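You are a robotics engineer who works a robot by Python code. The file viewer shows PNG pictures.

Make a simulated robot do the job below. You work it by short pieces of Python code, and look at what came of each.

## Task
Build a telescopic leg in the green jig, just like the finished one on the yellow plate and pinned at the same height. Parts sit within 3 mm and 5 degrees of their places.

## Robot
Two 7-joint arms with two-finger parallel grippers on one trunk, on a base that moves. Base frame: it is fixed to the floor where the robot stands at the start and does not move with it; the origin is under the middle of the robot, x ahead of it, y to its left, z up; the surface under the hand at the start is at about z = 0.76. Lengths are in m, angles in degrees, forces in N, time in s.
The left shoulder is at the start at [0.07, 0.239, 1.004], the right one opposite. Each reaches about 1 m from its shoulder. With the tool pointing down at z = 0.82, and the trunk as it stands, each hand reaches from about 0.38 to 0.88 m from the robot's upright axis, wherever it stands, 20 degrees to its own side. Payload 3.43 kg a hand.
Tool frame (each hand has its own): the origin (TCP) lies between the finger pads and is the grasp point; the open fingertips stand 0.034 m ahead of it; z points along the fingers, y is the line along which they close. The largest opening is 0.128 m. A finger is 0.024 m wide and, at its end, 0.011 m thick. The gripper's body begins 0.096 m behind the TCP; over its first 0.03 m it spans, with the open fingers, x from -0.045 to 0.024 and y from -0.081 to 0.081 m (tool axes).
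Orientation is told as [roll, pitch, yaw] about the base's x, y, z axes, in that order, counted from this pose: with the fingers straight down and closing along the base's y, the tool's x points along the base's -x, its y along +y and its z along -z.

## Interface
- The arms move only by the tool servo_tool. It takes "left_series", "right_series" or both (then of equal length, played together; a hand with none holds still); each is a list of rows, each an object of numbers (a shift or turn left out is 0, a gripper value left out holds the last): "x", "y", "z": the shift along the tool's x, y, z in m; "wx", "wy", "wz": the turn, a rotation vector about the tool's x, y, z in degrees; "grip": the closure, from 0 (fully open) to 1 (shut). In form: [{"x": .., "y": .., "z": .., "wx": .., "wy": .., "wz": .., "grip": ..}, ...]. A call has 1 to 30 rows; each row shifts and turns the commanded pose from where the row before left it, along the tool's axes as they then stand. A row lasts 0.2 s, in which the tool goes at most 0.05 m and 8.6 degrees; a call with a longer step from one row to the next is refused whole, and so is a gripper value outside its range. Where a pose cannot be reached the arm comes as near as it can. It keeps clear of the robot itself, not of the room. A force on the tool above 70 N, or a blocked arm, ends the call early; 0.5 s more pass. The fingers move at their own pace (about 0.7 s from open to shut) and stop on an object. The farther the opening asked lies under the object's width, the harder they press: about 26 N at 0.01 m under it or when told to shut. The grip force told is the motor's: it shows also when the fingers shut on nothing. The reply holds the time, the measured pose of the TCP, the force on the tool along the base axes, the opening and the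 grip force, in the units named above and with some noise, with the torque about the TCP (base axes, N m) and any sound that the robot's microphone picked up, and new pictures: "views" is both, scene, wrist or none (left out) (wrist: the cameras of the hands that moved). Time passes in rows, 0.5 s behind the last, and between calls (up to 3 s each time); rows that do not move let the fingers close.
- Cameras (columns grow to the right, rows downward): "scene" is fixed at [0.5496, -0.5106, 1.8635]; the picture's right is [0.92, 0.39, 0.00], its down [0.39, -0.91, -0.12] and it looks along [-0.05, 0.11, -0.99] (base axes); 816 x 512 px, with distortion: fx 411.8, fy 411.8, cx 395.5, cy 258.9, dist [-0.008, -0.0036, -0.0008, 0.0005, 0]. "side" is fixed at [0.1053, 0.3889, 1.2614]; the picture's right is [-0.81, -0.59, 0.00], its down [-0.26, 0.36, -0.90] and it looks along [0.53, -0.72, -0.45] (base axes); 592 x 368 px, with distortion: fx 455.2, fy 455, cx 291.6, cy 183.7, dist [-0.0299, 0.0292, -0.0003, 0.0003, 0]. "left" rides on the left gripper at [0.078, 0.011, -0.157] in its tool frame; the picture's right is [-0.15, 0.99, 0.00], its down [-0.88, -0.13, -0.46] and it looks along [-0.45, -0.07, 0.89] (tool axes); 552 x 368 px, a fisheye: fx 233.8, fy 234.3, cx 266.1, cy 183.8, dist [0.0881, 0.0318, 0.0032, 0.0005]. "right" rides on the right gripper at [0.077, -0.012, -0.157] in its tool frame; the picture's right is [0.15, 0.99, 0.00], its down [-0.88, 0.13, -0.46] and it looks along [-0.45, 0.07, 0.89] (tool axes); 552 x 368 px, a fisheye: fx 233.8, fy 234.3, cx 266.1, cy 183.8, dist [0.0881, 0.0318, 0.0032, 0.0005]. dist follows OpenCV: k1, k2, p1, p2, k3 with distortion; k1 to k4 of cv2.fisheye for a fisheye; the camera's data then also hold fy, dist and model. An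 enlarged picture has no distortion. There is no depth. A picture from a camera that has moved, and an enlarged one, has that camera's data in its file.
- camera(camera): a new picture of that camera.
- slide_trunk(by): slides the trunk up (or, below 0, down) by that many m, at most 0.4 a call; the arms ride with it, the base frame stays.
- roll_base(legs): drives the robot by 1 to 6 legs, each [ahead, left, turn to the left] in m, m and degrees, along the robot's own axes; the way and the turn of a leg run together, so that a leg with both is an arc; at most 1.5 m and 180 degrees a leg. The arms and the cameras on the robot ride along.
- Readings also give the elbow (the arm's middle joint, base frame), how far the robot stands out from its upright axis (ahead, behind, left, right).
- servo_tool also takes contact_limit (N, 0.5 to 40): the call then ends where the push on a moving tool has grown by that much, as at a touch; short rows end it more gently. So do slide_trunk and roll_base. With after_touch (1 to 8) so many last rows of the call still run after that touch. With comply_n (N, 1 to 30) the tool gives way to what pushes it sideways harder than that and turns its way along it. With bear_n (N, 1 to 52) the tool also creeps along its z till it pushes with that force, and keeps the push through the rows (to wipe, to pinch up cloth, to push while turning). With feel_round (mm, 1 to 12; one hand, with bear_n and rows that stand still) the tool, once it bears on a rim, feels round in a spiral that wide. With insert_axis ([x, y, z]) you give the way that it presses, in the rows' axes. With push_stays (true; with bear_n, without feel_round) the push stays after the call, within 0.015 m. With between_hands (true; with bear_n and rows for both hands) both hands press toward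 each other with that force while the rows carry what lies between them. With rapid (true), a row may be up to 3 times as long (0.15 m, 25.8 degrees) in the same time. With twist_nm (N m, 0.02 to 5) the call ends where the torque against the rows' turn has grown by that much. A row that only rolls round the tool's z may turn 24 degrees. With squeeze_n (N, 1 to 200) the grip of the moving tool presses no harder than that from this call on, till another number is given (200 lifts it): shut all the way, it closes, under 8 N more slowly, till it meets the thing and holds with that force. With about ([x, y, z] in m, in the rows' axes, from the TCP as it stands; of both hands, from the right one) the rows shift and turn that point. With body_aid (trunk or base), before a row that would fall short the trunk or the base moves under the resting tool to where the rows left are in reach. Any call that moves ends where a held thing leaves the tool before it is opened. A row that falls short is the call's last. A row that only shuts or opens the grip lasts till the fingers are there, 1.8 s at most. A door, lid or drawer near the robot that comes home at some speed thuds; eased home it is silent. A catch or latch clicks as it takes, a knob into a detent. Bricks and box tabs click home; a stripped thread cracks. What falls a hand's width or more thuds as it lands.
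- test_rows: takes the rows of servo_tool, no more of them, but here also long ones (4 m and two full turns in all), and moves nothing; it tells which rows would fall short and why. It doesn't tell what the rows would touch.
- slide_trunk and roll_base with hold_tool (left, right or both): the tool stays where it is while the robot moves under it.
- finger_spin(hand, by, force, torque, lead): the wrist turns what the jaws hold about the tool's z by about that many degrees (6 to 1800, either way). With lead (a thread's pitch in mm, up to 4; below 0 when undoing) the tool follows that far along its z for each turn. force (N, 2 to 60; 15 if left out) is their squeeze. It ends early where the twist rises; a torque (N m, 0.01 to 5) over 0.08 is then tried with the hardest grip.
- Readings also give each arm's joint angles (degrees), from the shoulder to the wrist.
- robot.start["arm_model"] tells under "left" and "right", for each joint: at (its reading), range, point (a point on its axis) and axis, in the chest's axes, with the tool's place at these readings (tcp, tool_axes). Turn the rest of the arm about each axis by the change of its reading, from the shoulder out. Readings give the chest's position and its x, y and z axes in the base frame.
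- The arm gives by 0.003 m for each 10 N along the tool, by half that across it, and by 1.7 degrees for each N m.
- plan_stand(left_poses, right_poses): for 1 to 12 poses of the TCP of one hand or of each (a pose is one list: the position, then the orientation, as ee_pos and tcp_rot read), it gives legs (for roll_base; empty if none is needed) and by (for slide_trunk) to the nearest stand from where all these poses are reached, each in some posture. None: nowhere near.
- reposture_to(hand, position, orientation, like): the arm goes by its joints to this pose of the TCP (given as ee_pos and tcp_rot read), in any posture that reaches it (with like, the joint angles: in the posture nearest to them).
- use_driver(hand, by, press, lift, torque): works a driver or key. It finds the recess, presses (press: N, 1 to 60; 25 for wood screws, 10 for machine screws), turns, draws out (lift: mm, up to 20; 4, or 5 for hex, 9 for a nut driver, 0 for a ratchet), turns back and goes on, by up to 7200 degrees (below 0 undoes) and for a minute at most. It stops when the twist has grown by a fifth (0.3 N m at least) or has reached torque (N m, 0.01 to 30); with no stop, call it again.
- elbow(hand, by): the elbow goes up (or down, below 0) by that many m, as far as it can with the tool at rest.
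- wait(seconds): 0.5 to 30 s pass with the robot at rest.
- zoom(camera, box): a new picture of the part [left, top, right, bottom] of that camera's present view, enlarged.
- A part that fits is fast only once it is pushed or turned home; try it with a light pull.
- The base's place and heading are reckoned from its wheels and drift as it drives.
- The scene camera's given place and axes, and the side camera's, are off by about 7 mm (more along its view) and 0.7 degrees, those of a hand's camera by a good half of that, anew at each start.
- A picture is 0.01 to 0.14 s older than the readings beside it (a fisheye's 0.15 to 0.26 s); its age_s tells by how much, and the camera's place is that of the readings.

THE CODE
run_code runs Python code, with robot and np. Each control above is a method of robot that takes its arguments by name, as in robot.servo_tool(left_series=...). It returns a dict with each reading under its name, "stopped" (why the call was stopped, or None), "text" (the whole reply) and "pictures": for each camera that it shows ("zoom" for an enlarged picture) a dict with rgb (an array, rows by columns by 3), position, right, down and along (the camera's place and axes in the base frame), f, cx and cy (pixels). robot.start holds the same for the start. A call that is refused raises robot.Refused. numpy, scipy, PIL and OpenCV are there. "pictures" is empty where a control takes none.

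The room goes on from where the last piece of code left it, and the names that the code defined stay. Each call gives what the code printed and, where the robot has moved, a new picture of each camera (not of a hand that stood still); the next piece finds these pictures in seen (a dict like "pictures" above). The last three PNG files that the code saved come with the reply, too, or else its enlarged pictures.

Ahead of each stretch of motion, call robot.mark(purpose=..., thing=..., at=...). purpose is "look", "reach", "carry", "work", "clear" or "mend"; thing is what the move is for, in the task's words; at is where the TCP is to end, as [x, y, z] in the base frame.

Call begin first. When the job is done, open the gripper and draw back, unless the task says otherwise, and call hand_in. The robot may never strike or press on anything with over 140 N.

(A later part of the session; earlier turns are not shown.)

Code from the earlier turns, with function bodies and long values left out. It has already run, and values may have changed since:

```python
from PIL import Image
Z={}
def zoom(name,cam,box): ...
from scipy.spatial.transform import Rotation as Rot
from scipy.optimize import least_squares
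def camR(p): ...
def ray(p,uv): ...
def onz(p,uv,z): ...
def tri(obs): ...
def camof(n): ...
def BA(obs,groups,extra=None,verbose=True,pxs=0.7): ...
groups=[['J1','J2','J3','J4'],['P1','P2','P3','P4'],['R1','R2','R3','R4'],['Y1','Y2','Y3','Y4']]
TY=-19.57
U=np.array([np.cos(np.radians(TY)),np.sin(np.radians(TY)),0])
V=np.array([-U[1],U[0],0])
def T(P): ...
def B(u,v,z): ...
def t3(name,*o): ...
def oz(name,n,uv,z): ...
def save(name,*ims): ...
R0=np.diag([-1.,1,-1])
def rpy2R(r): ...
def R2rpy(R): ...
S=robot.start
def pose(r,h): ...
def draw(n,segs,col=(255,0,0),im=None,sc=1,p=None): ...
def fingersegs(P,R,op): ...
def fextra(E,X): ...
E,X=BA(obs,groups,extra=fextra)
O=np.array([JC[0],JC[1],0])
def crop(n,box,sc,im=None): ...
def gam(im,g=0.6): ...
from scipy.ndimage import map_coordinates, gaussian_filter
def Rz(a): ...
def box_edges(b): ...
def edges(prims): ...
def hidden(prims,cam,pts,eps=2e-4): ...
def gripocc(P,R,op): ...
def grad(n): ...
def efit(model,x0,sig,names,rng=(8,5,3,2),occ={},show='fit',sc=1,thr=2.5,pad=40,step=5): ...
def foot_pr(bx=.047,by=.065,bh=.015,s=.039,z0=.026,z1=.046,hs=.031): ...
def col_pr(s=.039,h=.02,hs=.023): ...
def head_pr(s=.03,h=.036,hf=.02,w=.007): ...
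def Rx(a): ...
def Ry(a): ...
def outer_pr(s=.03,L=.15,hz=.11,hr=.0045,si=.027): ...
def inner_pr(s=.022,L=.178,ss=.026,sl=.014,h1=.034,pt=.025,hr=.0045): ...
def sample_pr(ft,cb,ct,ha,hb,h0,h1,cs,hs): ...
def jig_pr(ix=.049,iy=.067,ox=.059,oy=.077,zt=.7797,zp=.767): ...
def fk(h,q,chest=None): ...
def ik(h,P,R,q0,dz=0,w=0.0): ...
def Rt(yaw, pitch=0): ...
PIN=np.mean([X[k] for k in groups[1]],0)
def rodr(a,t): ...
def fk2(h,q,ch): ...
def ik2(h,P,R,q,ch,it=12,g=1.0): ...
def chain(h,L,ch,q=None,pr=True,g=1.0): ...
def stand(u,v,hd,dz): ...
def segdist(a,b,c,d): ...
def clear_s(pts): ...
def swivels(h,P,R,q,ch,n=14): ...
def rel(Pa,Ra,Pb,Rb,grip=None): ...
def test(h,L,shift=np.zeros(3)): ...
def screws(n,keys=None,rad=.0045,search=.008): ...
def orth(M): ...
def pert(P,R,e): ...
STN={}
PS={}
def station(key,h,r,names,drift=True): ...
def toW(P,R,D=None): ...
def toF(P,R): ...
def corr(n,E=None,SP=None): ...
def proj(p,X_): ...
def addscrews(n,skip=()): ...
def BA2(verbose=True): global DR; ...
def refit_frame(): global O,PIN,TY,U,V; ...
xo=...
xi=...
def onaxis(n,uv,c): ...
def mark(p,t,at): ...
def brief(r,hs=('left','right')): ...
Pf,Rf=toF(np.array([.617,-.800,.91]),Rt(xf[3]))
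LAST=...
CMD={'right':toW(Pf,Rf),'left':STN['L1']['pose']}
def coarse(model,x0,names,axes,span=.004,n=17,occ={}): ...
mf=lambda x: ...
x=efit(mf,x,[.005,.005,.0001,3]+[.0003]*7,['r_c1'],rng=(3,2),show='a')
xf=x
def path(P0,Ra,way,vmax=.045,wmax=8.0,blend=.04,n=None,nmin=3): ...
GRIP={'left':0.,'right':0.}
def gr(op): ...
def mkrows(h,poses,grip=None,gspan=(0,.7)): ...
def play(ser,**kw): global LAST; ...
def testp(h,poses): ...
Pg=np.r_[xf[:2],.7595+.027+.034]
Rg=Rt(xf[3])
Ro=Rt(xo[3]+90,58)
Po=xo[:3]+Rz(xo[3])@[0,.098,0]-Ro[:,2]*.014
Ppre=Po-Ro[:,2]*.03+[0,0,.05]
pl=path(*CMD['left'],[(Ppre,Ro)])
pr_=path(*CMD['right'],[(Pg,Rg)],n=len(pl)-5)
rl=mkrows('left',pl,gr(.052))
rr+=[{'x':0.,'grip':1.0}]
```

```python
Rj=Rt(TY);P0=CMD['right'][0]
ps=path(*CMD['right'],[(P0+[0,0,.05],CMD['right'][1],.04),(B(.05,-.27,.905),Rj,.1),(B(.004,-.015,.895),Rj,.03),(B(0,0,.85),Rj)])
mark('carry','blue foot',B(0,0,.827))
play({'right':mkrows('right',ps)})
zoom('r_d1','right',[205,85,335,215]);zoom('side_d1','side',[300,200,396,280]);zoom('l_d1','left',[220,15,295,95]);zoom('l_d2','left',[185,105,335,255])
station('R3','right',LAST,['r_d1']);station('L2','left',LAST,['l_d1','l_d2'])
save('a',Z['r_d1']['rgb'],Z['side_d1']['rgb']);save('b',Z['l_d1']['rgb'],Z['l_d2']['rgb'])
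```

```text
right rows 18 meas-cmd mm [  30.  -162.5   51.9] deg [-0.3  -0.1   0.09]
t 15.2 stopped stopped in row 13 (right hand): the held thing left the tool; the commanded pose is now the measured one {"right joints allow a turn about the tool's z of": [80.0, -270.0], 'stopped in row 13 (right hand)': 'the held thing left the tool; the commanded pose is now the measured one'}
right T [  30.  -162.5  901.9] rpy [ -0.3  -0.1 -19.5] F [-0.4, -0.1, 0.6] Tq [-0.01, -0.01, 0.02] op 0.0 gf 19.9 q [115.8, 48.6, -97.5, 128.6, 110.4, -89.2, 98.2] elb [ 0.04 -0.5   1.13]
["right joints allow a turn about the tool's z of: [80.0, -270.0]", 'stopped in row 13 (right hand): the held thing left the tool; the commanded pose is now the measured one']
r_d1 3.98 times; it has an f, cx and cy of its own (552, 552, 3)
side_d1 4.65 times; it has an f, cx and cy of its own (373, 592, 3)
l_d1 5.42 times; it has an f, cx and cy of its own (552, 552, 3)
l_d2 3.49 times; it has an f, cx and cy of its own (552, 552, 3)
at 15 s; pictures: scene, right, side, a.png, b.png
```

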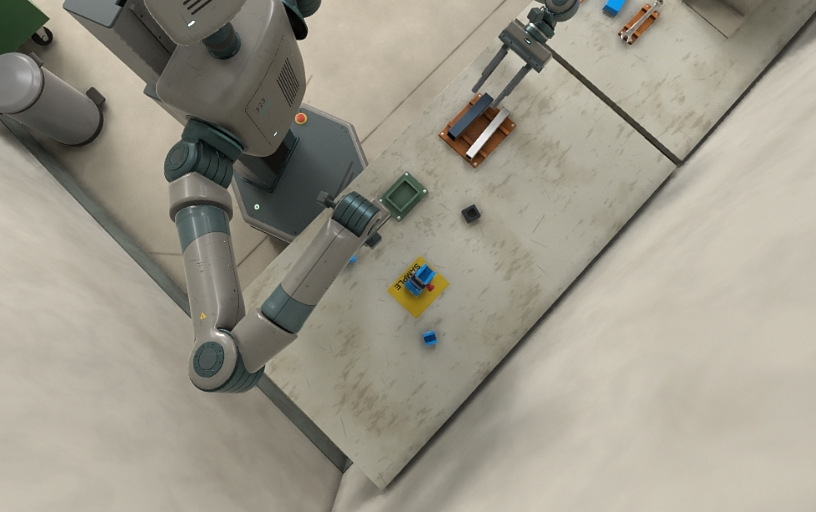

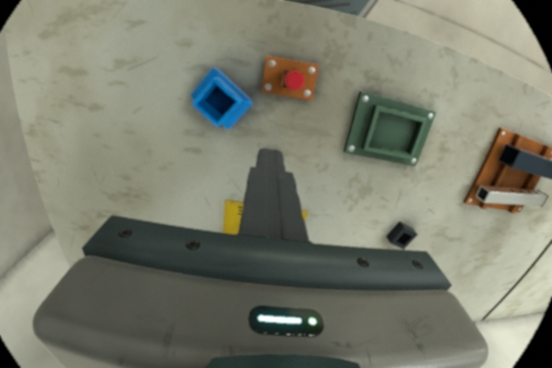

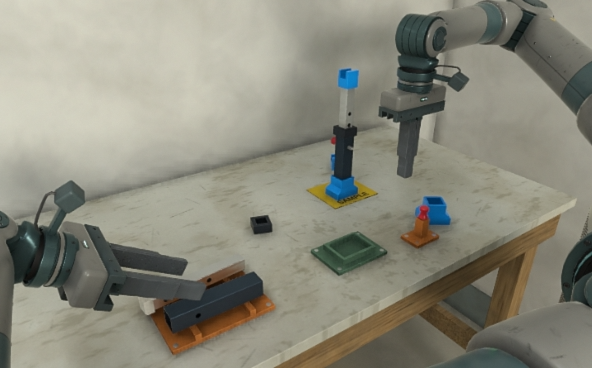

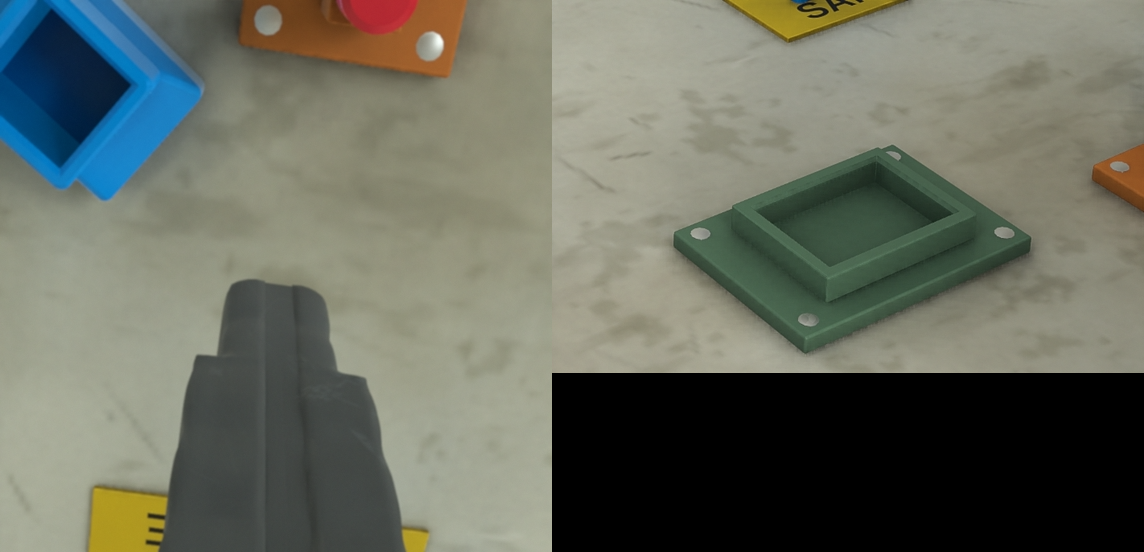

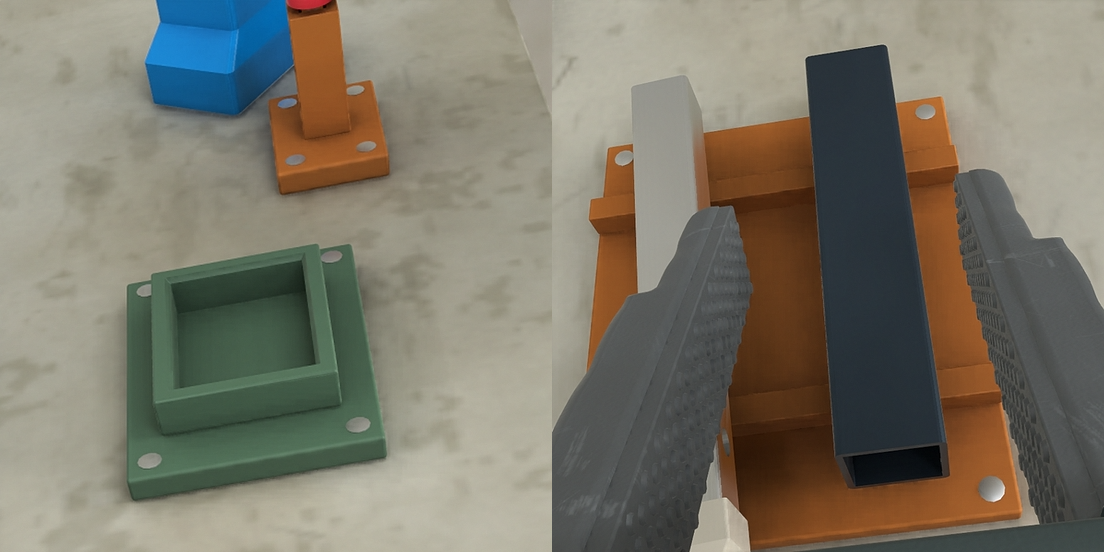

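```python
import os
print(sorted(os.listdir('.'))[-45:])
zoom('r_d2','right',[180,50,330,140]);zoom('r_d3','right',[335,80,445,175]);zoom('side_d2','side',[378,150,474,250])
station('R3','right',LAST,['r_d1','r_d2','r_d3'])
for n in ['r_d2','r_d3','l_d2']: print(n,addscrews(n))
print(addscrews('l_d1',skip=['J3','J4','P3','P4']))
BA2();refit_frame()
save('a',Z['r_d2']['rgb'],Z['r_d3']['rgb'],Z['side_d2']['rgb'])
```

```text
['.link', '.mark', '.new', '.shown', 'a.png', 'b.png', 'c.png', 'fleft.png', 'fright.png', 'now.json', 'pics', 'printed.txt']
r_d2 3.30 times; it has an f, cx and cy of its own (552, 552, 3)
r_d3 3.74 times; it has an f, cx and cy of its own (552, 552, 3)
side_d2 3.72 times; it has an f, cx and cy of its own (373, 592, 3)
r_d2 ['P1', 'P2', 'P3', 'P4']
r_d3 ['J1', 'J2', 'J3', 'J4']
l_d2 ['R1', 'R4']
['J1', 'J2', 'J3', 'J4', 'P1', 'P2', 'P3', 'P4']
scene [-9.   7.1  6.9] [-0.12 -0.17 -1.13]
side [-2.4 -0.4  2.6] [-0.32  0.   -0.16]
left [ 1.  -2.3  3.8] [0.17 0.04 0.11]
right [-0.7  0.6 -1.8] [-0.31 -0.38 -0.12]
drift [ 0.0007  0.0018 -0.041 ] cost 35.82743534132947 jig [ 0.4386 -0.2417  0.7679]
L0 [-0.6 -0.4 -0.5] [ 0.04 -0.04 -0.02]
R0 [0.6 0.6 0.3] [ 0.03  0.   -0.01]
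L1 [-1.  -0.4  0.3] [-0.02  0.07 -0.02]
R1 [0.5 1.7 0.2] [ 0.07 -0.04 -0.01]
R2 [ 0.  0. -0.] [-0. -0. -0.]
R3 [-0.2 -1.4 -0.2] [-0.09  0.03  0.03]
L2 [ 0.7  0.4 -0.1] [0.01 0.01 0.04]
at 15 s; pictures: a.png
```

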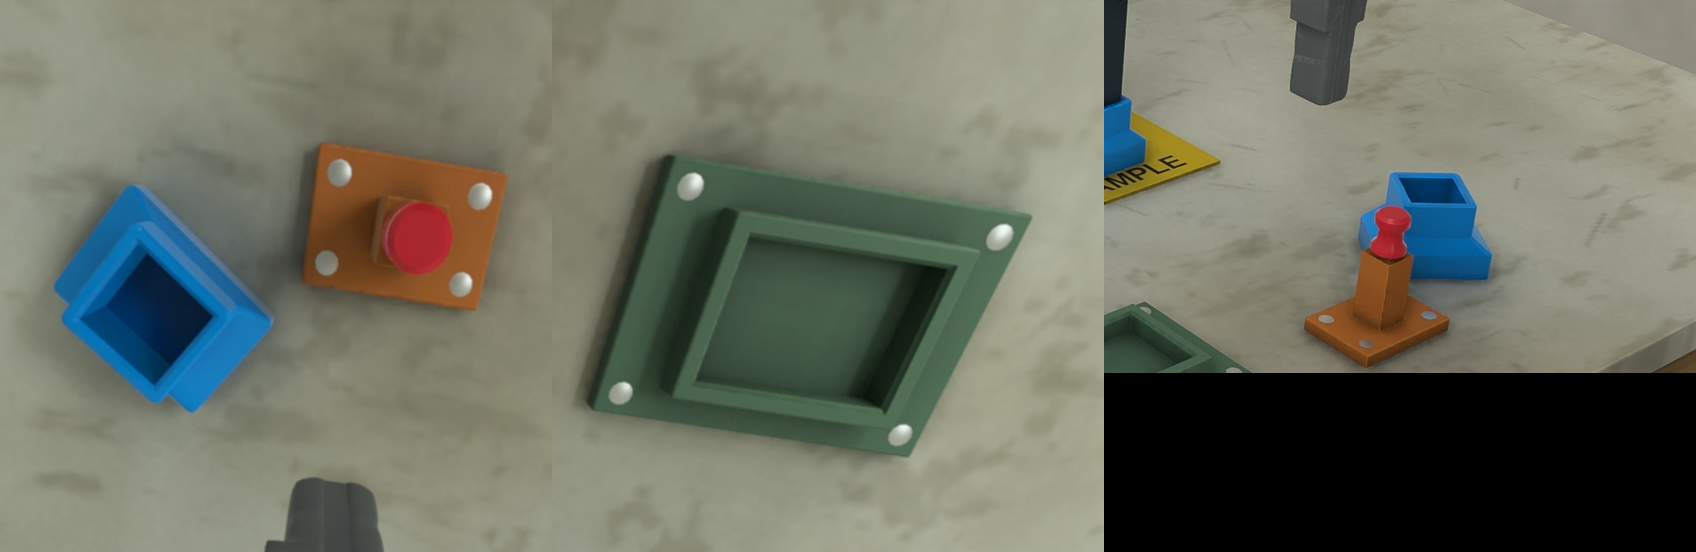

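```python
ZT=np.mean([X[k][2] for k in groups[0]])-.0076;print(ZT)
p=corr('r_d2');c=onz(p,(146,317),ZT+.046);a=onz(p,(272,322),ZT+.015)-onz(p,(135,187),ZT+.015)
x=coarse(mf,[c[0],c[1],ZT,np.degrees(np.arctan2(a[1],a[0]))-90,*xf[4:]],['r_d2'],[0,1],span=.002)
xf=efit(mf,x,[.005,.005,.001,3]+[.001]*7,['r_d2','side_d2'],rng=(4,3,2),show='a');print(xf,T(xf[:3]))
fs=sorted(f for f in os.listdir('pics') if 'right' in f and f.endswith('png'));print(fs)
im=np.array(Image.open('pics/'+fs[-2]).convert('RGB'));fs2=sorted(f for f in os.listdir('pics') if 'side' in f and f.endswith('png'));im2=np.array(Image.open('pics/'+fs2[-2]).convert('RGB'))
save('b',crop(None,[220,110,325,210],6,gam(im)),crop(None,[365,110,415,160],12,gam(im2)))
```

```text
0.760268381802746
[  0.3584  -0.4547   0.7606 -55.1618   0.0452   0.0635   0.0151   0.0387   0.0244   0.044    0.0299] [-0.0044 -0.2275  0.7606]
['000_right.png', '001_right.png', '041_right.png', '047_right.png', '049_right.png', '057_right.png', '061_right.png', '063_right.png', '069_right.png']
at 15 s; pictures: a.png, b.png
```

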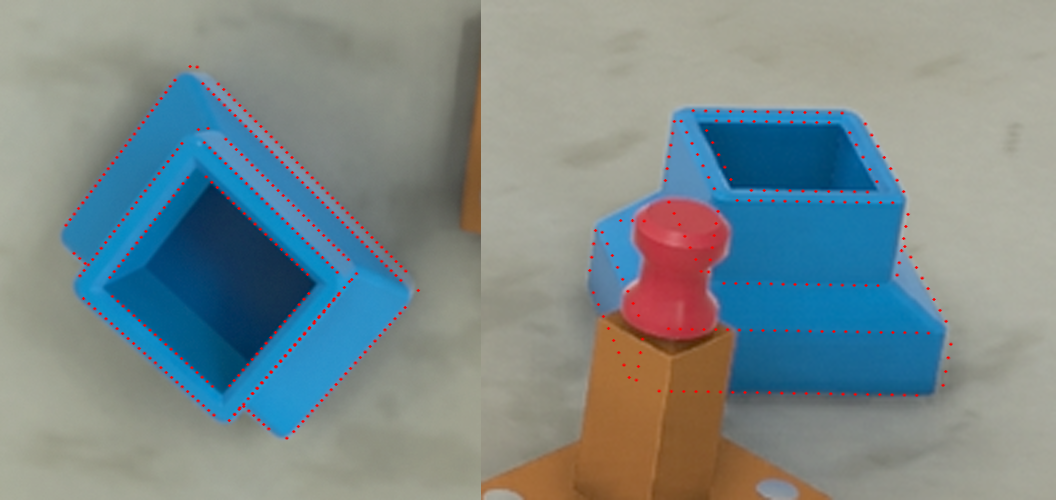

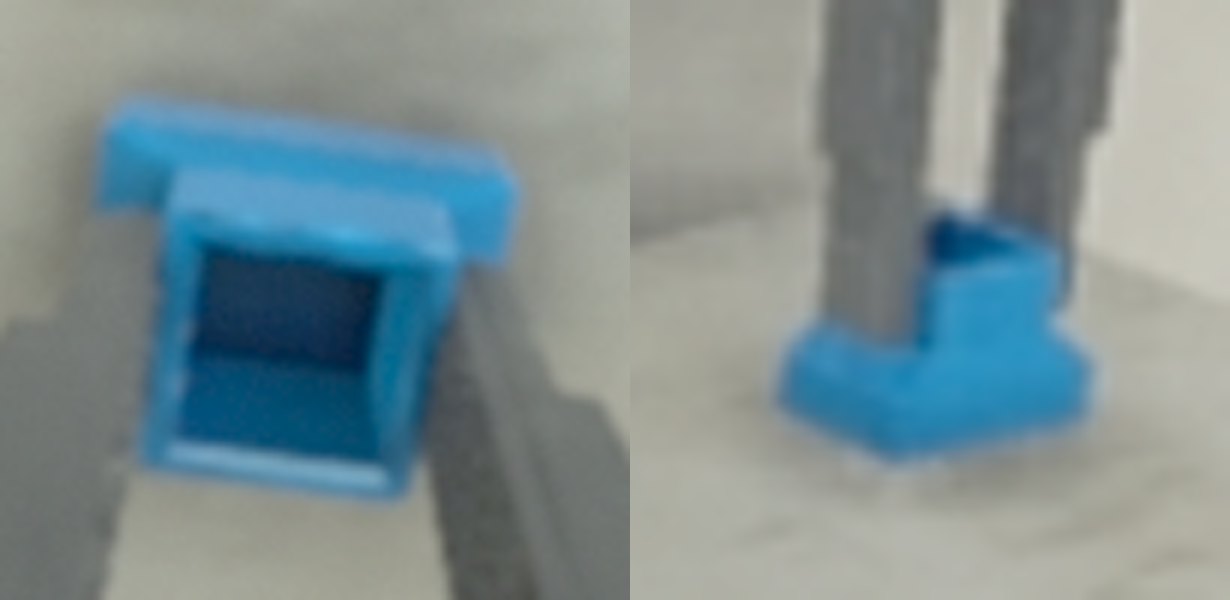

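```python
CMD['right']=STN['R3']['pose'];GRIP['right']=1.
Rg=Rt(xf[3]);Pg=np.r_[xf[:2],ZT+.028+.034]
ps=path(*CMD['right'],[(Pg+[0,0,.045],Rg,.02),(Pg,Rg)],n=9)
testp('right',ps)
mark('mend','blue foot',Pg)
play({'right':mkrows('right',ps,gr(.058),(0,.4))+[{'x':0.},{'grip':1.}]})
zoom('r_e1','right',[225,115,320,210]);zoom('r_e2','right',[300,20,500,220]);station('R4','right',LAST,['r_e1','r_e2'])
save('a',Z['r_e1']['rgb'],Z['r_e2']['rgb'])
```

```text
right 9 every row is in reach
right rows 11 meas-cmd mm [ 1.3  0.9 -0.6] deg [0.06 0.08 0.12]
t 19.2 stopped None {'left_mean force': [-0.09, -0.06, -0.04], 'right_mean force': [0.17, 0.34, -0.07], "right joints allow a turn about the tool's z of": [40.0, -310.0]}
right T [  -3.1 -226.6  821.7] rpy [ -0.    0.1 -55. ] F [-0.9, -0.7, 1.4] Tq [0.0, -0.02, 0.0] op 0.0389 gf 26.3 q [112.8, 59.2, -105.9, 141.2, 100.2, -83.5, 135.0] elb [ 0.02 -0.57  1.09]
['left_mean force: [-0.09, -0.06, -0.04]', 'right_mean force: [0.17, 0.34, -0.07]', "right joints allow a turn about the tool's z of: [40.0, -310.0]"]
r_e1 5.63 times; it has an f, cx and cy of its own (552, 552, 3)
r_e2 1.77 times; it has an f, cx and cy of its own (552, 552, 3)
at 19 s; pictures: scene, right, side, a.png
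```

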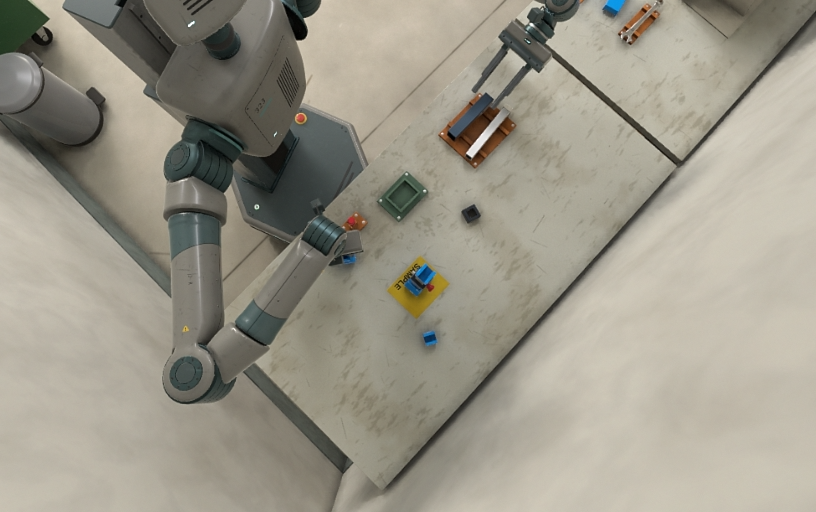

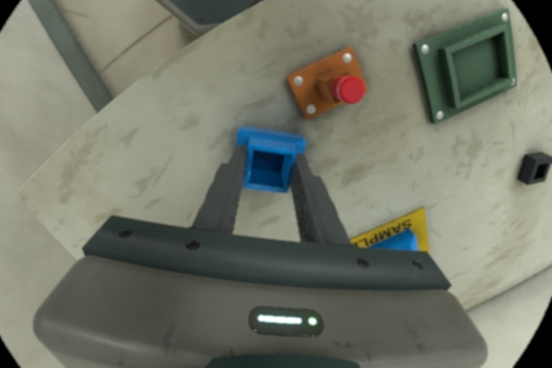

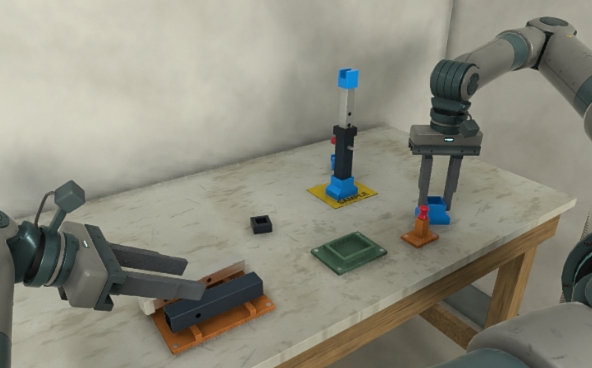

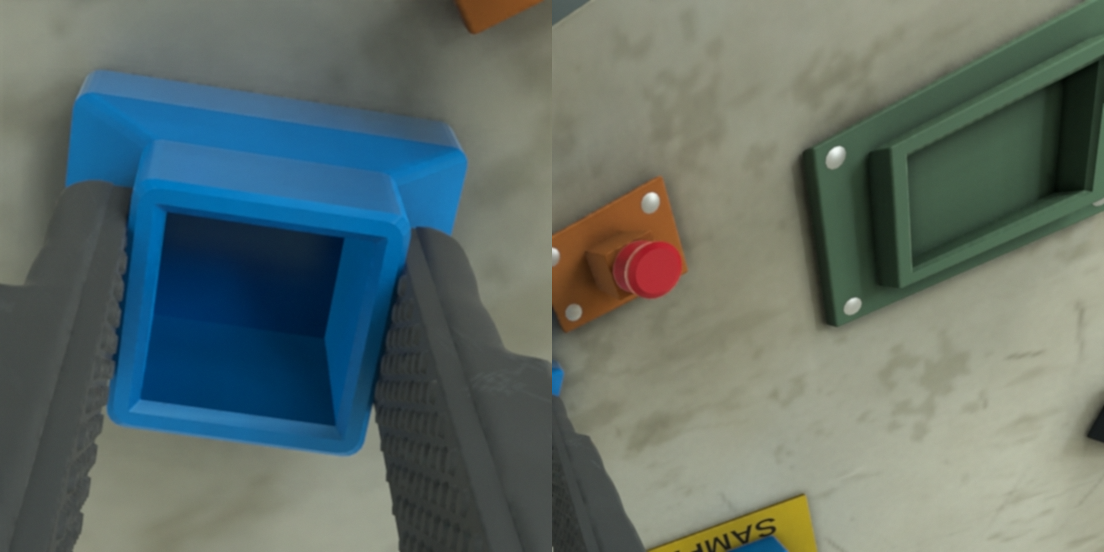

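```python
def locate(key,prior=None,ps=.001):
    """refine a station's pose from the screws in its pictures"""
    st=STN[key];names=[n for n in PS if PS[n]==key];ob=[(n,k,uv) for n in names for k,uv in screws(n,search=.004).items()]
    base=toW(*st['read'])
    def res(d):
        SP={key:pert(*base,d*[.001,.001,.001,.1,.1,.1])};r=[d/[.9,.9,.9,1,1,1]];C={n:corr(n,None,SP) for n in names}
        for n,k,uv in ob: r.append((proj(C[n],X[k])[0]-uv)/max(.5,1.5e-4*C[n]['f']/np.linalg.norm(X[k]-C[n]['position'])))
        if prior is not None: r+=[(SP[key][0]-prior[0])/ps,np.degrees(Rot.from_matrix(SP[key][1]@prior[1].T).as_rotvec())/.2]
        return np.concatenate(r)
    s=least_squares(res,np.zeros(6),loss='cauchy',f_scale=2);st['pose']=pert(*base,s.x*[.001,.001,.001,.1,.1,.1])
    print(key,[k for _,k,_ in ob],'res',np.round(s.fun[6:6+2*len(ob)],1),'T',np.round(T(st['pose'][0])*1000,1),np.round(R2rpy(st['pose'][1]),2),'vs cmd',np.round((st['pose'][0]-CMD[st['h']][0])@Rz(TY)*1000,1))
    return st['pose']
def inhand(key,names,prims,Pn,Rn,sig=(.002,.002,.002,1,1,1),show='fit',co=None,**kw):
    """fit the held part's pose (tool frame) about nominal Pn,Rn"""
    P,R=STN[key]['pose'];oc={n:[gripocc(P,R,STN[key]['op'])]+kw.get('more',[]) for n in names};kw.pop('more',None)
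    def m(x):
        p,r=pert(Pn,Rn,x);return P+R@p,R@r,prims
    x=np.zeros(6)
    if co: x=coarse(m,x,names,co,span=.003,n=13,occ=oc)
    x=efit(m,x,sig,names,occ=oc,show=show,**{'rng':(4,3,2),**kw});print('inhand',np.round(x[:3]*1000,2),np.round(x[3:],2));return pert(Pn,Rn,x)
locate('R4',CMD['right'])
FP=foot_pr(.046,.064,.015,.039,.025,.045,.030)
H=inhand('R4',['r_e1'],FP,np.array([0,0,.062]),R0,sig=(.002,.002,.0005,.3,.3,.5),show=None,co=[0,1])
Rj=Rt(TY);P0,Ra=CMD['right']
ps=path(P0,Ra,[(P0+[0,0,.02]+.006*U,Ra,.015),(B(.038,-.17,.854),Rt(TY-18),.05),(B(.02,-.06,.856),Rj,.05),(B(0,0,.852),Rj)],vmax=.028)
mark('carry','blue foot',B(0,0,.828))
play({'right':mkrows('right',ps)})
zoom('r_f','right',[205,85,335,215]);zoom('side_f','side',[300,200,396,280]);zoom('l_f','left',[220,15,295,95]);PS['l_f']='L2'
station('R5','right',LAST,['r_f'])
save('a',Z['r_f']['rgb'],Z['side_f']['rgb'],Z['l_f']['rgb'])
```

```text
R4 ['J3', 'J4', 'P1', 'P3'] res [-0.1 -0.1  0.4 -0.1 -0.2 -0.2 -0.1  0.3] T [  -4.4 -227.1  822.3] [ -0.05   0.13 -55.05] vs cmd [-0.   0.4  0. ]
inhand [ 1.54  0.02 -0.75] [-0.07 -1.1  -0.28]
right rows 12 meas-cmd mm [ 1.1  1.  -1.3] deg [ 0.3  -0.2   0.06]
t 22.1 stopped None {"right joints allow a turn about the tool's z of": [90.0, -280.0]}
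right T [  1.1   1.  850.7] rpy [  0.3  -0.2 -19.4] F [0.7, 0.5, -0.4] Tq [-0.01, 0.01, 0.01] op 0.0389 gf 25.5 q [109.2, 24.8, -98.6, 119.5, 104.6, -81.1, 112.0] elb [ 0.09 -0.33  1.13]
["right joints allow a turn about the tool's z of: [90.0, -280.0]"]
r_f 3.98 times; it has an f, cx and cy of its own (552, 552, 3)
side_f 4.65 times; it has an f, cx and cy of its own (373, 592, 3)
l_f 5.42 times; it has an f, cx and cy of its own (552, 552, 3)
at 22 s; pictures: scene, right, side, a.png
```

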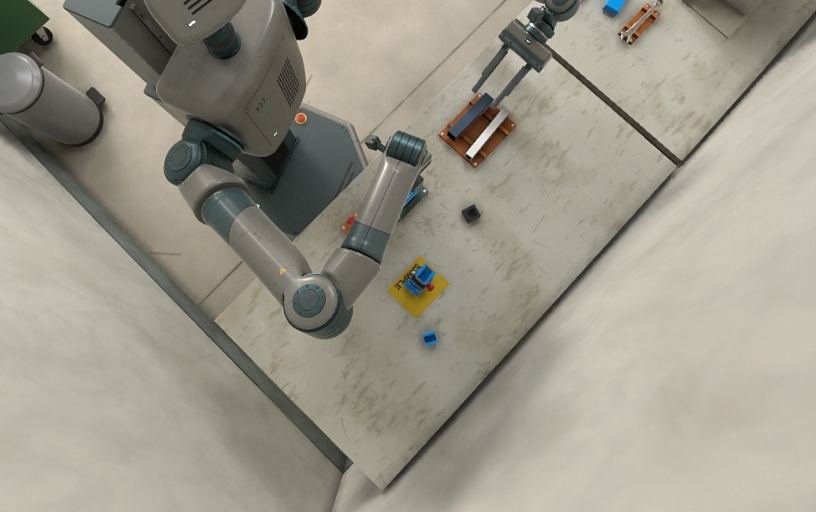

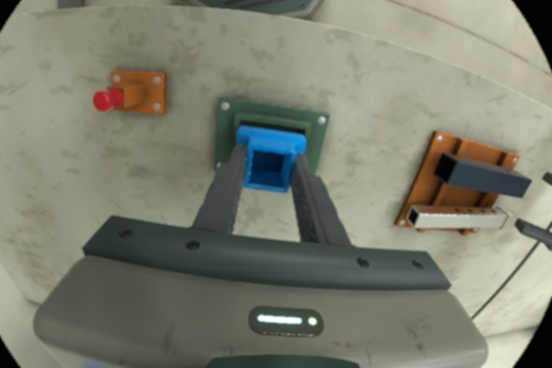

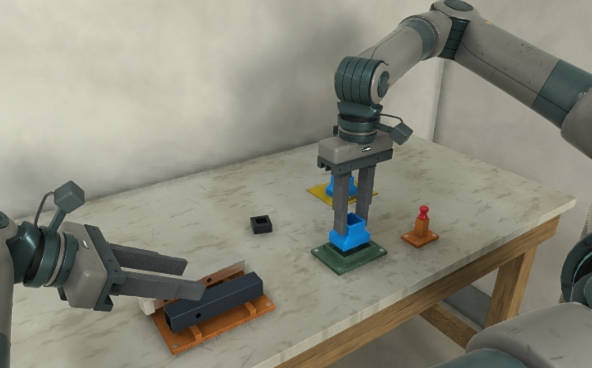

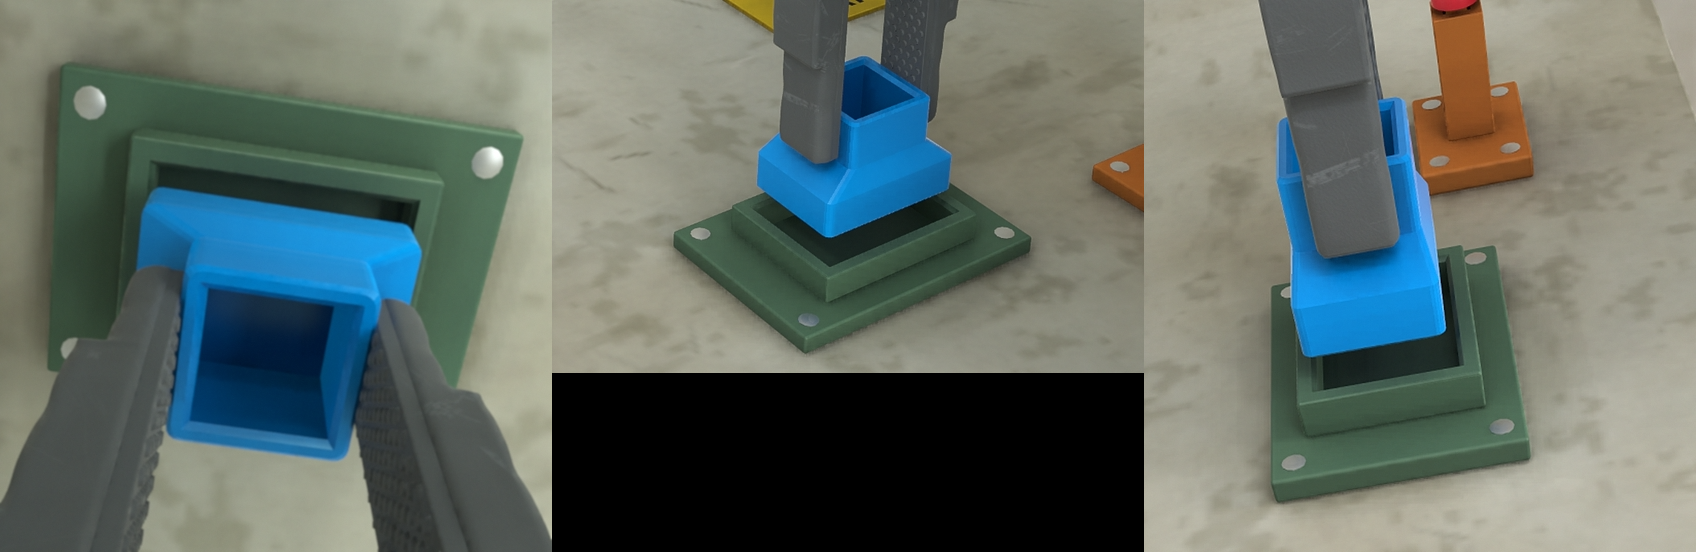

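```python
zoom('r_f2','right',[90,55,180,125]);PS['r_f2']='R5'
locate('R5',CMD['right'])
H=inhand('R5',['r_f','side_f','l_f'],FP,np.array([0,0,.062]),R0,sig=(.002,.002,.002,.3,.3,.5),show='a',co=[0,1])
P,R=STN['R5']['pose'];print(T(P+R@H[0])*1000,Rot.from_matrix(Rz(-TY)@R@H[1]).as_euler('xyz',degrees=True))
xj=efit(lambda x:(np.r_[x[:2],0],Rz(x[2]),jig_pr(*x[3:])),[*O[:2],TY,.049,.067,.059,.077,.7797,.767],[.003]*2+[1]+[.002]*6,['side_jig','l_b1','r_d3','l_d1'],rng=(3,2,2),show='b',thr=1.5,sc=.8);print('jig',xj,T(np.r_[xj[:2],0]))
```

```text
r_f2 4.28 times; it has an f, cx and cy of its own (552, 552, 3)
R5 ['P1', 'P2', 'P4', 'J1', 'J4'] res [-0.5  0.4 -0.2 -0.3  0.3 -0.4 -0.1  0.1  0.2  0.4] T [  0.9  -0.6 851.5] [  0.14  -0.12 -19.51] vs cmd [ 0.9 -0.6 -0.5]
inhand [ 1.26 -0.13 -0.63] [-0.19 -0.81 -0.29]
[  2.2533  -0.6037 788.8819] [-0.0569 -0.9293 -0.2983]
jig [  0.4385  -0.2417 -19.4099   0.0493   0.0675   0.0594   0.0776   0.7794   0.7669] [-0. -0.  0.]
at 22 s; pictures: a.png, b.png
```

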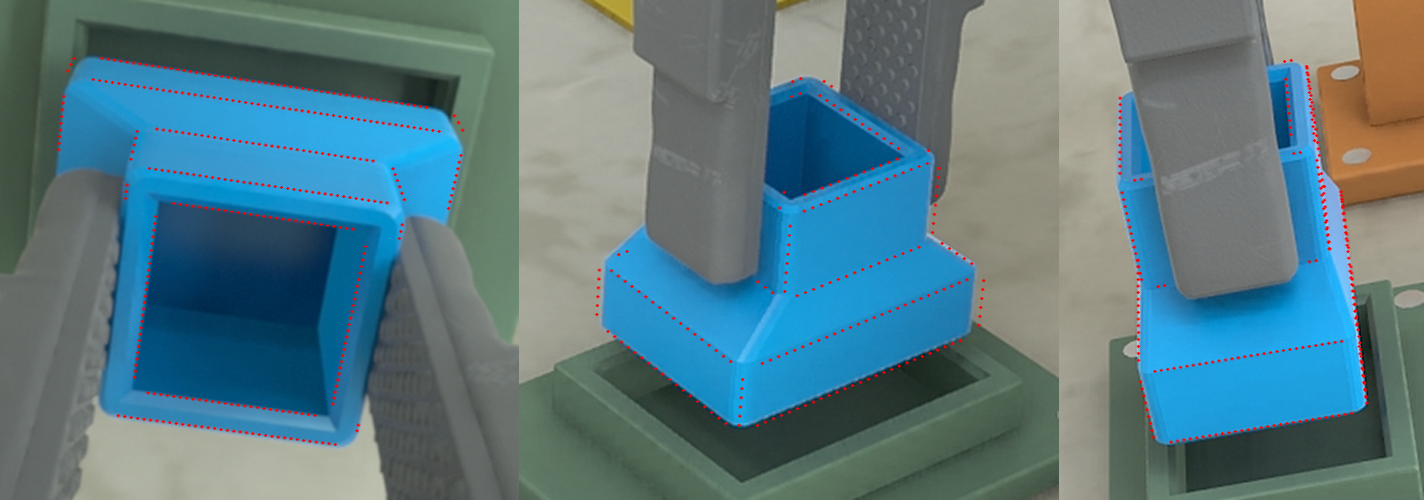

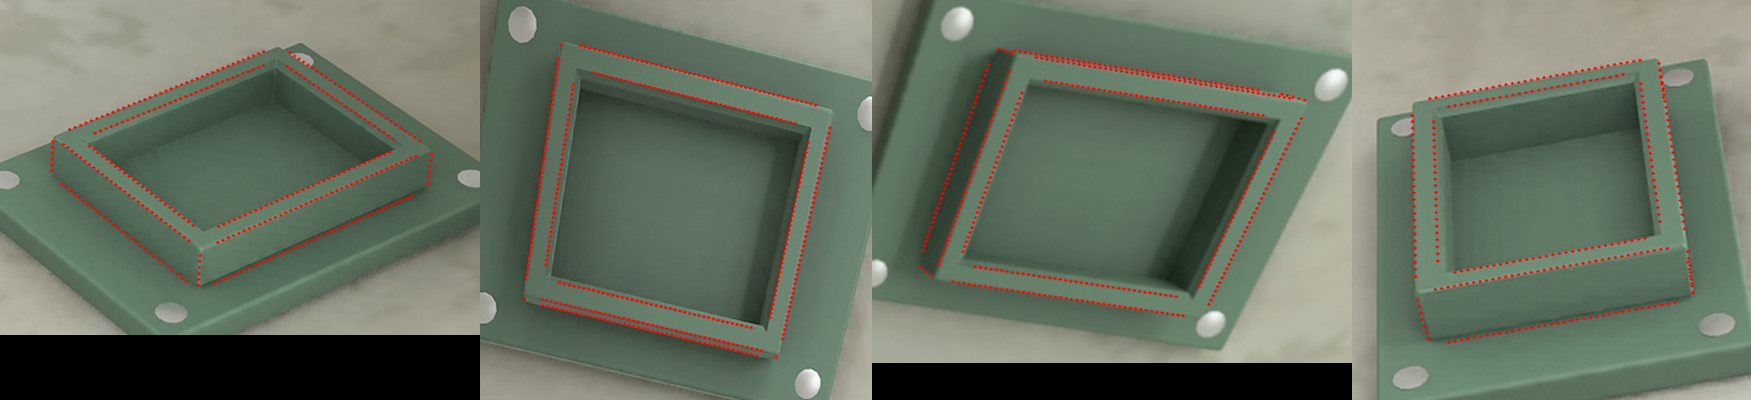

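```python
CMD['right']=STN['R5']['pose'];P0,Ra=CMD['right'];Rb=Rz(.3)@Ra
P1=P0-.0019*U+.0006*V
ps=[(P1+[0,0,-d],Rb) for d in (.003,.007,.011,.015,.019,.022,.024,.0255)]
play({'right':mkrows('right',ps)},contact_limit=8)
zoom('r_g','right',[205,85,335,215]);zoom('side_g','side',[300,200,396,280]);zoom('l_g','left',[220,15,295,95]);PS['l_g']='L2';zoom('r_g2','right',[80,55,175,135])
station('R6','right',LAST,['r_g','r_g2']);locate('R6')
H=inhand('R6',['r_g','side_g','l_g'],FP,*H,sig=(.002,.002,.002,.3,.3,.5),show='a')
P,R=STN['R6']['pose'];print(T(P+R@H[0])*1000,Rot.from_matrix(Rz(-TY)@R@H[1]).as_euler('xyz',degrees=True))
```

```text
right rows 8 meas-cmd mm [-1.6  0.4  3. ] deg [-0.14  0.02  0.07]
t 24.4 stopped stopped in row 8 (right hand): the force on the tool changed by as much as was asked; the commanded pose now lies on the row's line, as far along as the tool got {"right joints allow a turn about the tool's z of": [60.0, -280.0], 'stopped in row 8 (right hand)': "the force on the tool changed by as much as was asked; the commanded pose now lies on the row's line, as far along as the tool got"}
right T [ -2.6   0.4 829. ] rpy [ -0.   -0.1 -19.1] F [0.2, -1.5, 0.3] Tq [-0.02, 0.02, -0.04] op 0.0389 gf 25.8 q [107.3, 24.4, -99.7, 120.1, 102.2, -80.2, 112.7] elb [ 0.09 -0.33  1.12]
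["right joints allow a turn about the tool's z of: [60.0, -280.0]", "stopped in row 8 (right hand): the force on the tool changed by as much as was asked; the commanded pose now lies on the row's line, as far along as the tool got"]
r_g 3.98 times; it has an f, cx and cy of its own (552, 552, 3)
side_g 4.65 times; it has an f, cx and cy of its own (373, 592, 3)
l_g 5.42 times; it has an f, cx and cy of its own (552, 552, 3)
r_g2 3.93 times; it has an f, cx and cy of its own (552, 552, 3)
R6 ['J1', 'J4', 'P1', 'P2', 'P4'] res [ 0.4 -0.2 -0.1  0.3 -0.9  0.4 -0.1 -0.2  0.5 -0.2] T [ -1.4   0.4 830.6] [ -0.03  -0.04 -19.08] vs cmd [-0.3  0.4  4.5]
inhand [-0.22 -0.08  0.36] [-0.04  0.06 -0.26]
[ -0.2792   0.1457 768.2839] [-0.2557 -0.7908 -0.1179]
at 24 s; pictures: scene, right, side, a.png
```

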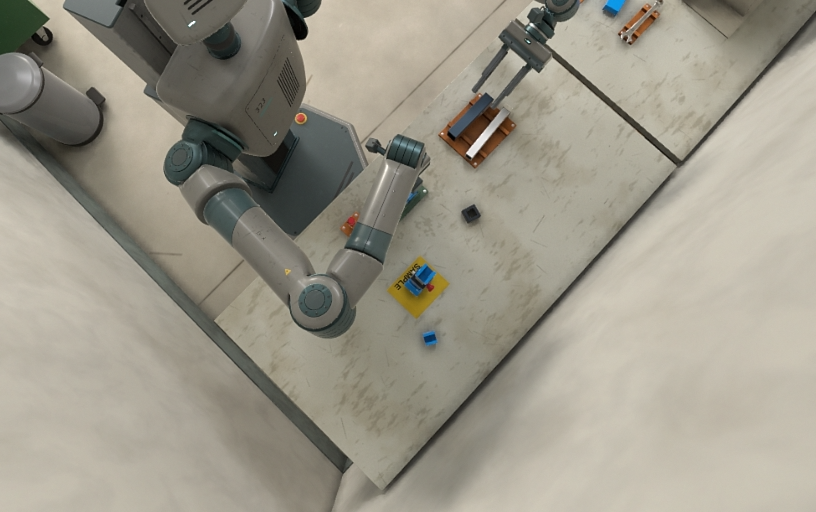

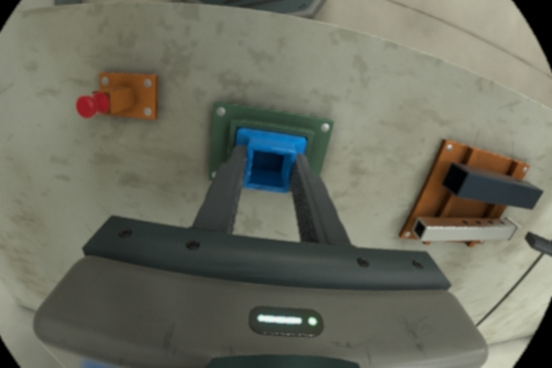

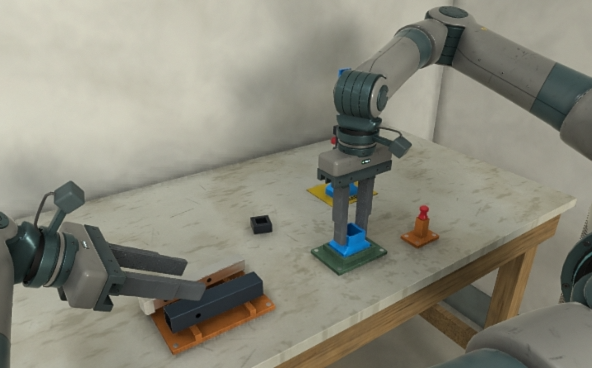

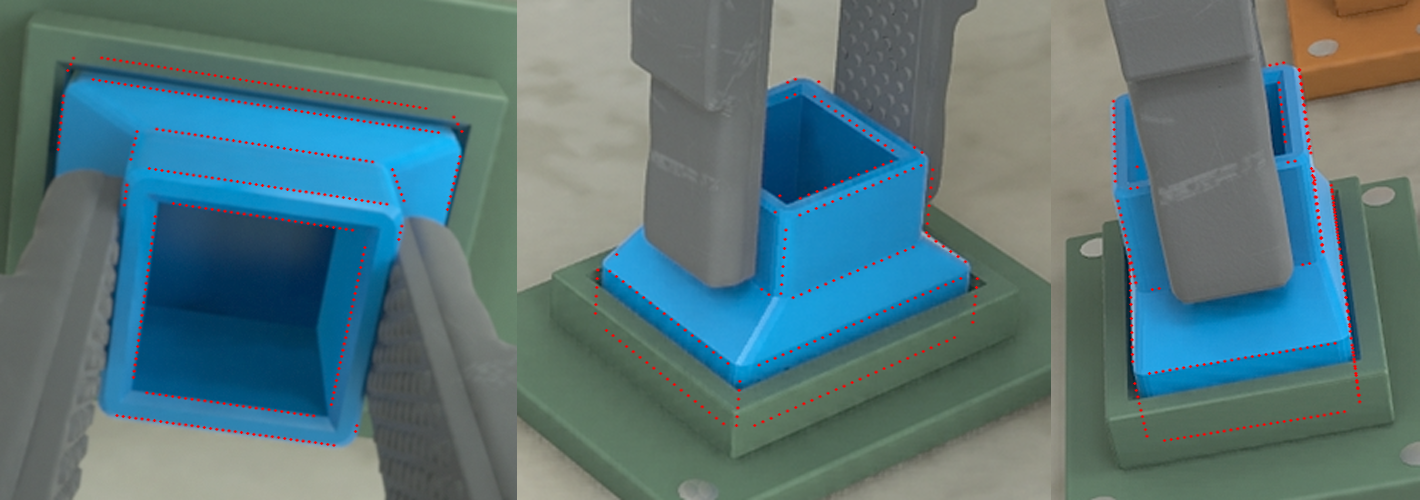

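```python
CMD['right']=STN['R6']['pose'];CMD['left']=STN['L2']['pose']
oc={'l_d2':[gripocc(*STN['L2']['pose'],.053)]}
xo=efit(lambda x:(x[:3],Rz(x[3])@Rx(-90),outer_pr(*x[4:])),xo+[0,0,.001,0,0,0,0,0],[.005]*3+[3]+[.002]*4,['sc_rack','l_rack','side_rack2','l_b2','l_d2'],rng=(4,3,2),show=None,occ=oc);print('outer',xo,T(xo[:3]))
xi=efit(lambda x:(x[:3],Rz(x[3])@Rx(90),inner_pr(*x[4:])),xi+np.eye(11)[2]*.001,[.005]*3+[3]+[.002]*7,['sc_rack','l_rack','r_rack','side_rack2','l_b2'],rng=(3,2,2),show=None);print('inner',xi,T(xi[:3]))
Ro=Rt(xo[3]+90,58);Po=xo[:3]+Rz(xo[3])@[0,.098,0]-Ro[:,2]*.014
P0,Ra=CMD['right'];Ppark=B(.04,-.29,.93);Rpark=Rt(TY+95,-30)
pr_=path(P0,Ra,[(P0+[0,0,.06],Ra,.035),(Ppark,Rpark)])
rr=[{'grip':gr(.056)},{'x':0.}]+mkrows('right',pr_)
pl=path(*CMD['left'],[(Po,Ro)],n=8)
rl=mkrows('left',pl)+[{'x':0.},{'grip':1.}]
rl=[{'x':0.}]*(len(rr)-len(rl)-1)+rl
print(robot.test_rows(right_series=rr)['text'])
mark('reach','outer tube',Po)
play({'left':rl,'right':rr})
zoom('l_h1','left',[195,75,340,255]);station('L3','left',LAST,['l_h1']);zoom('side_h1','side',[132,250,282,358]);zoom('side_h2','side',[300,205,396,280]);zoom('sc_h','scene',[335,150,471,235]);zoom('l_h2','left',[210,0,295,75]);PS['l_h2']='L3'
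save('a',Z['l_h1']['rgb'],Z['side_h1']['rgb']);save('b',Z['l_h2']['rgb'],Z['side_h2']['rgb'],Z['sc_h']['rgb'])
```

```text
outer [  0.4928  -0.0444   0.7927 -19.5257   0.0293   0.1496   0.1098   0.0043] [-0.0148  0.204   0.7927]
inner [  0.6033   0.0971   0.7887 -14.6614   0.0215   0.18     0.0248   0.0141   0.0348   0.025    0.0043] [0.0421 0.3744 0.7887]
every row is in reach
left rows 18 meas-cmd mm [-1.3 -0.4  1.2] deg [-0.   -0.11  0.05]
right rows 18 meas-cmd mm [-1.4 -0.2 -1.4] deg [ 0.4   0.03 -0.04]
t 28.8 stopped None {"left joints allow a turn about the tool's z of": [280.0, -90.0], "right joints allow a turn about the tool's z of": [200.0, -140.0]}
left T [-16.  313.5 801.3] rpy [-0.2 58.  70.4] F [-1.3, -1.0, -0.6] Tq [-0.01, 0.04, -0.01] op 0.0298 gf 26.0 q [76.6, 57.0, -81.3, 88.3, 140.7, -78.7, 93.4] elb [-0.35  0.55  0.95]
right T [  38.6 -290.2  928.6] rpy [  0.  -30.4  75.5] F [0.2, -0.2, -0.6] Tq [0.01, 0.0, -0.03] op 0.0562 gf 0.1 q [101.7, 84.8, -78.2, 128.4, 120.2, -80.7, -28.1] elb [-0.11 -0.69  1.02]
["left joints allow a turn about the tool's z of: [280.0, -90.0]", "right joints allow a turn about the tool's z of: [200.0, -140.0]"]
l_h1 2.88 times; it has an f, cx and cy of its own (552, 552, 3)
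side_h1 3.42 times; it has an f, cx and cy of its own (373, 592, 3)
side_h2 4.96 times; it has an f, cx and cy of its own (373, 592, 3)
sc_h 6.00 times; it has an f, cx and cy of its own (510, 816, 3)
l_h2 5.38 times; it has an f, cx and cy of its own (552, 552, 3)
at 29 s; pictures: scene, right, left, side, a.png, b.png
```

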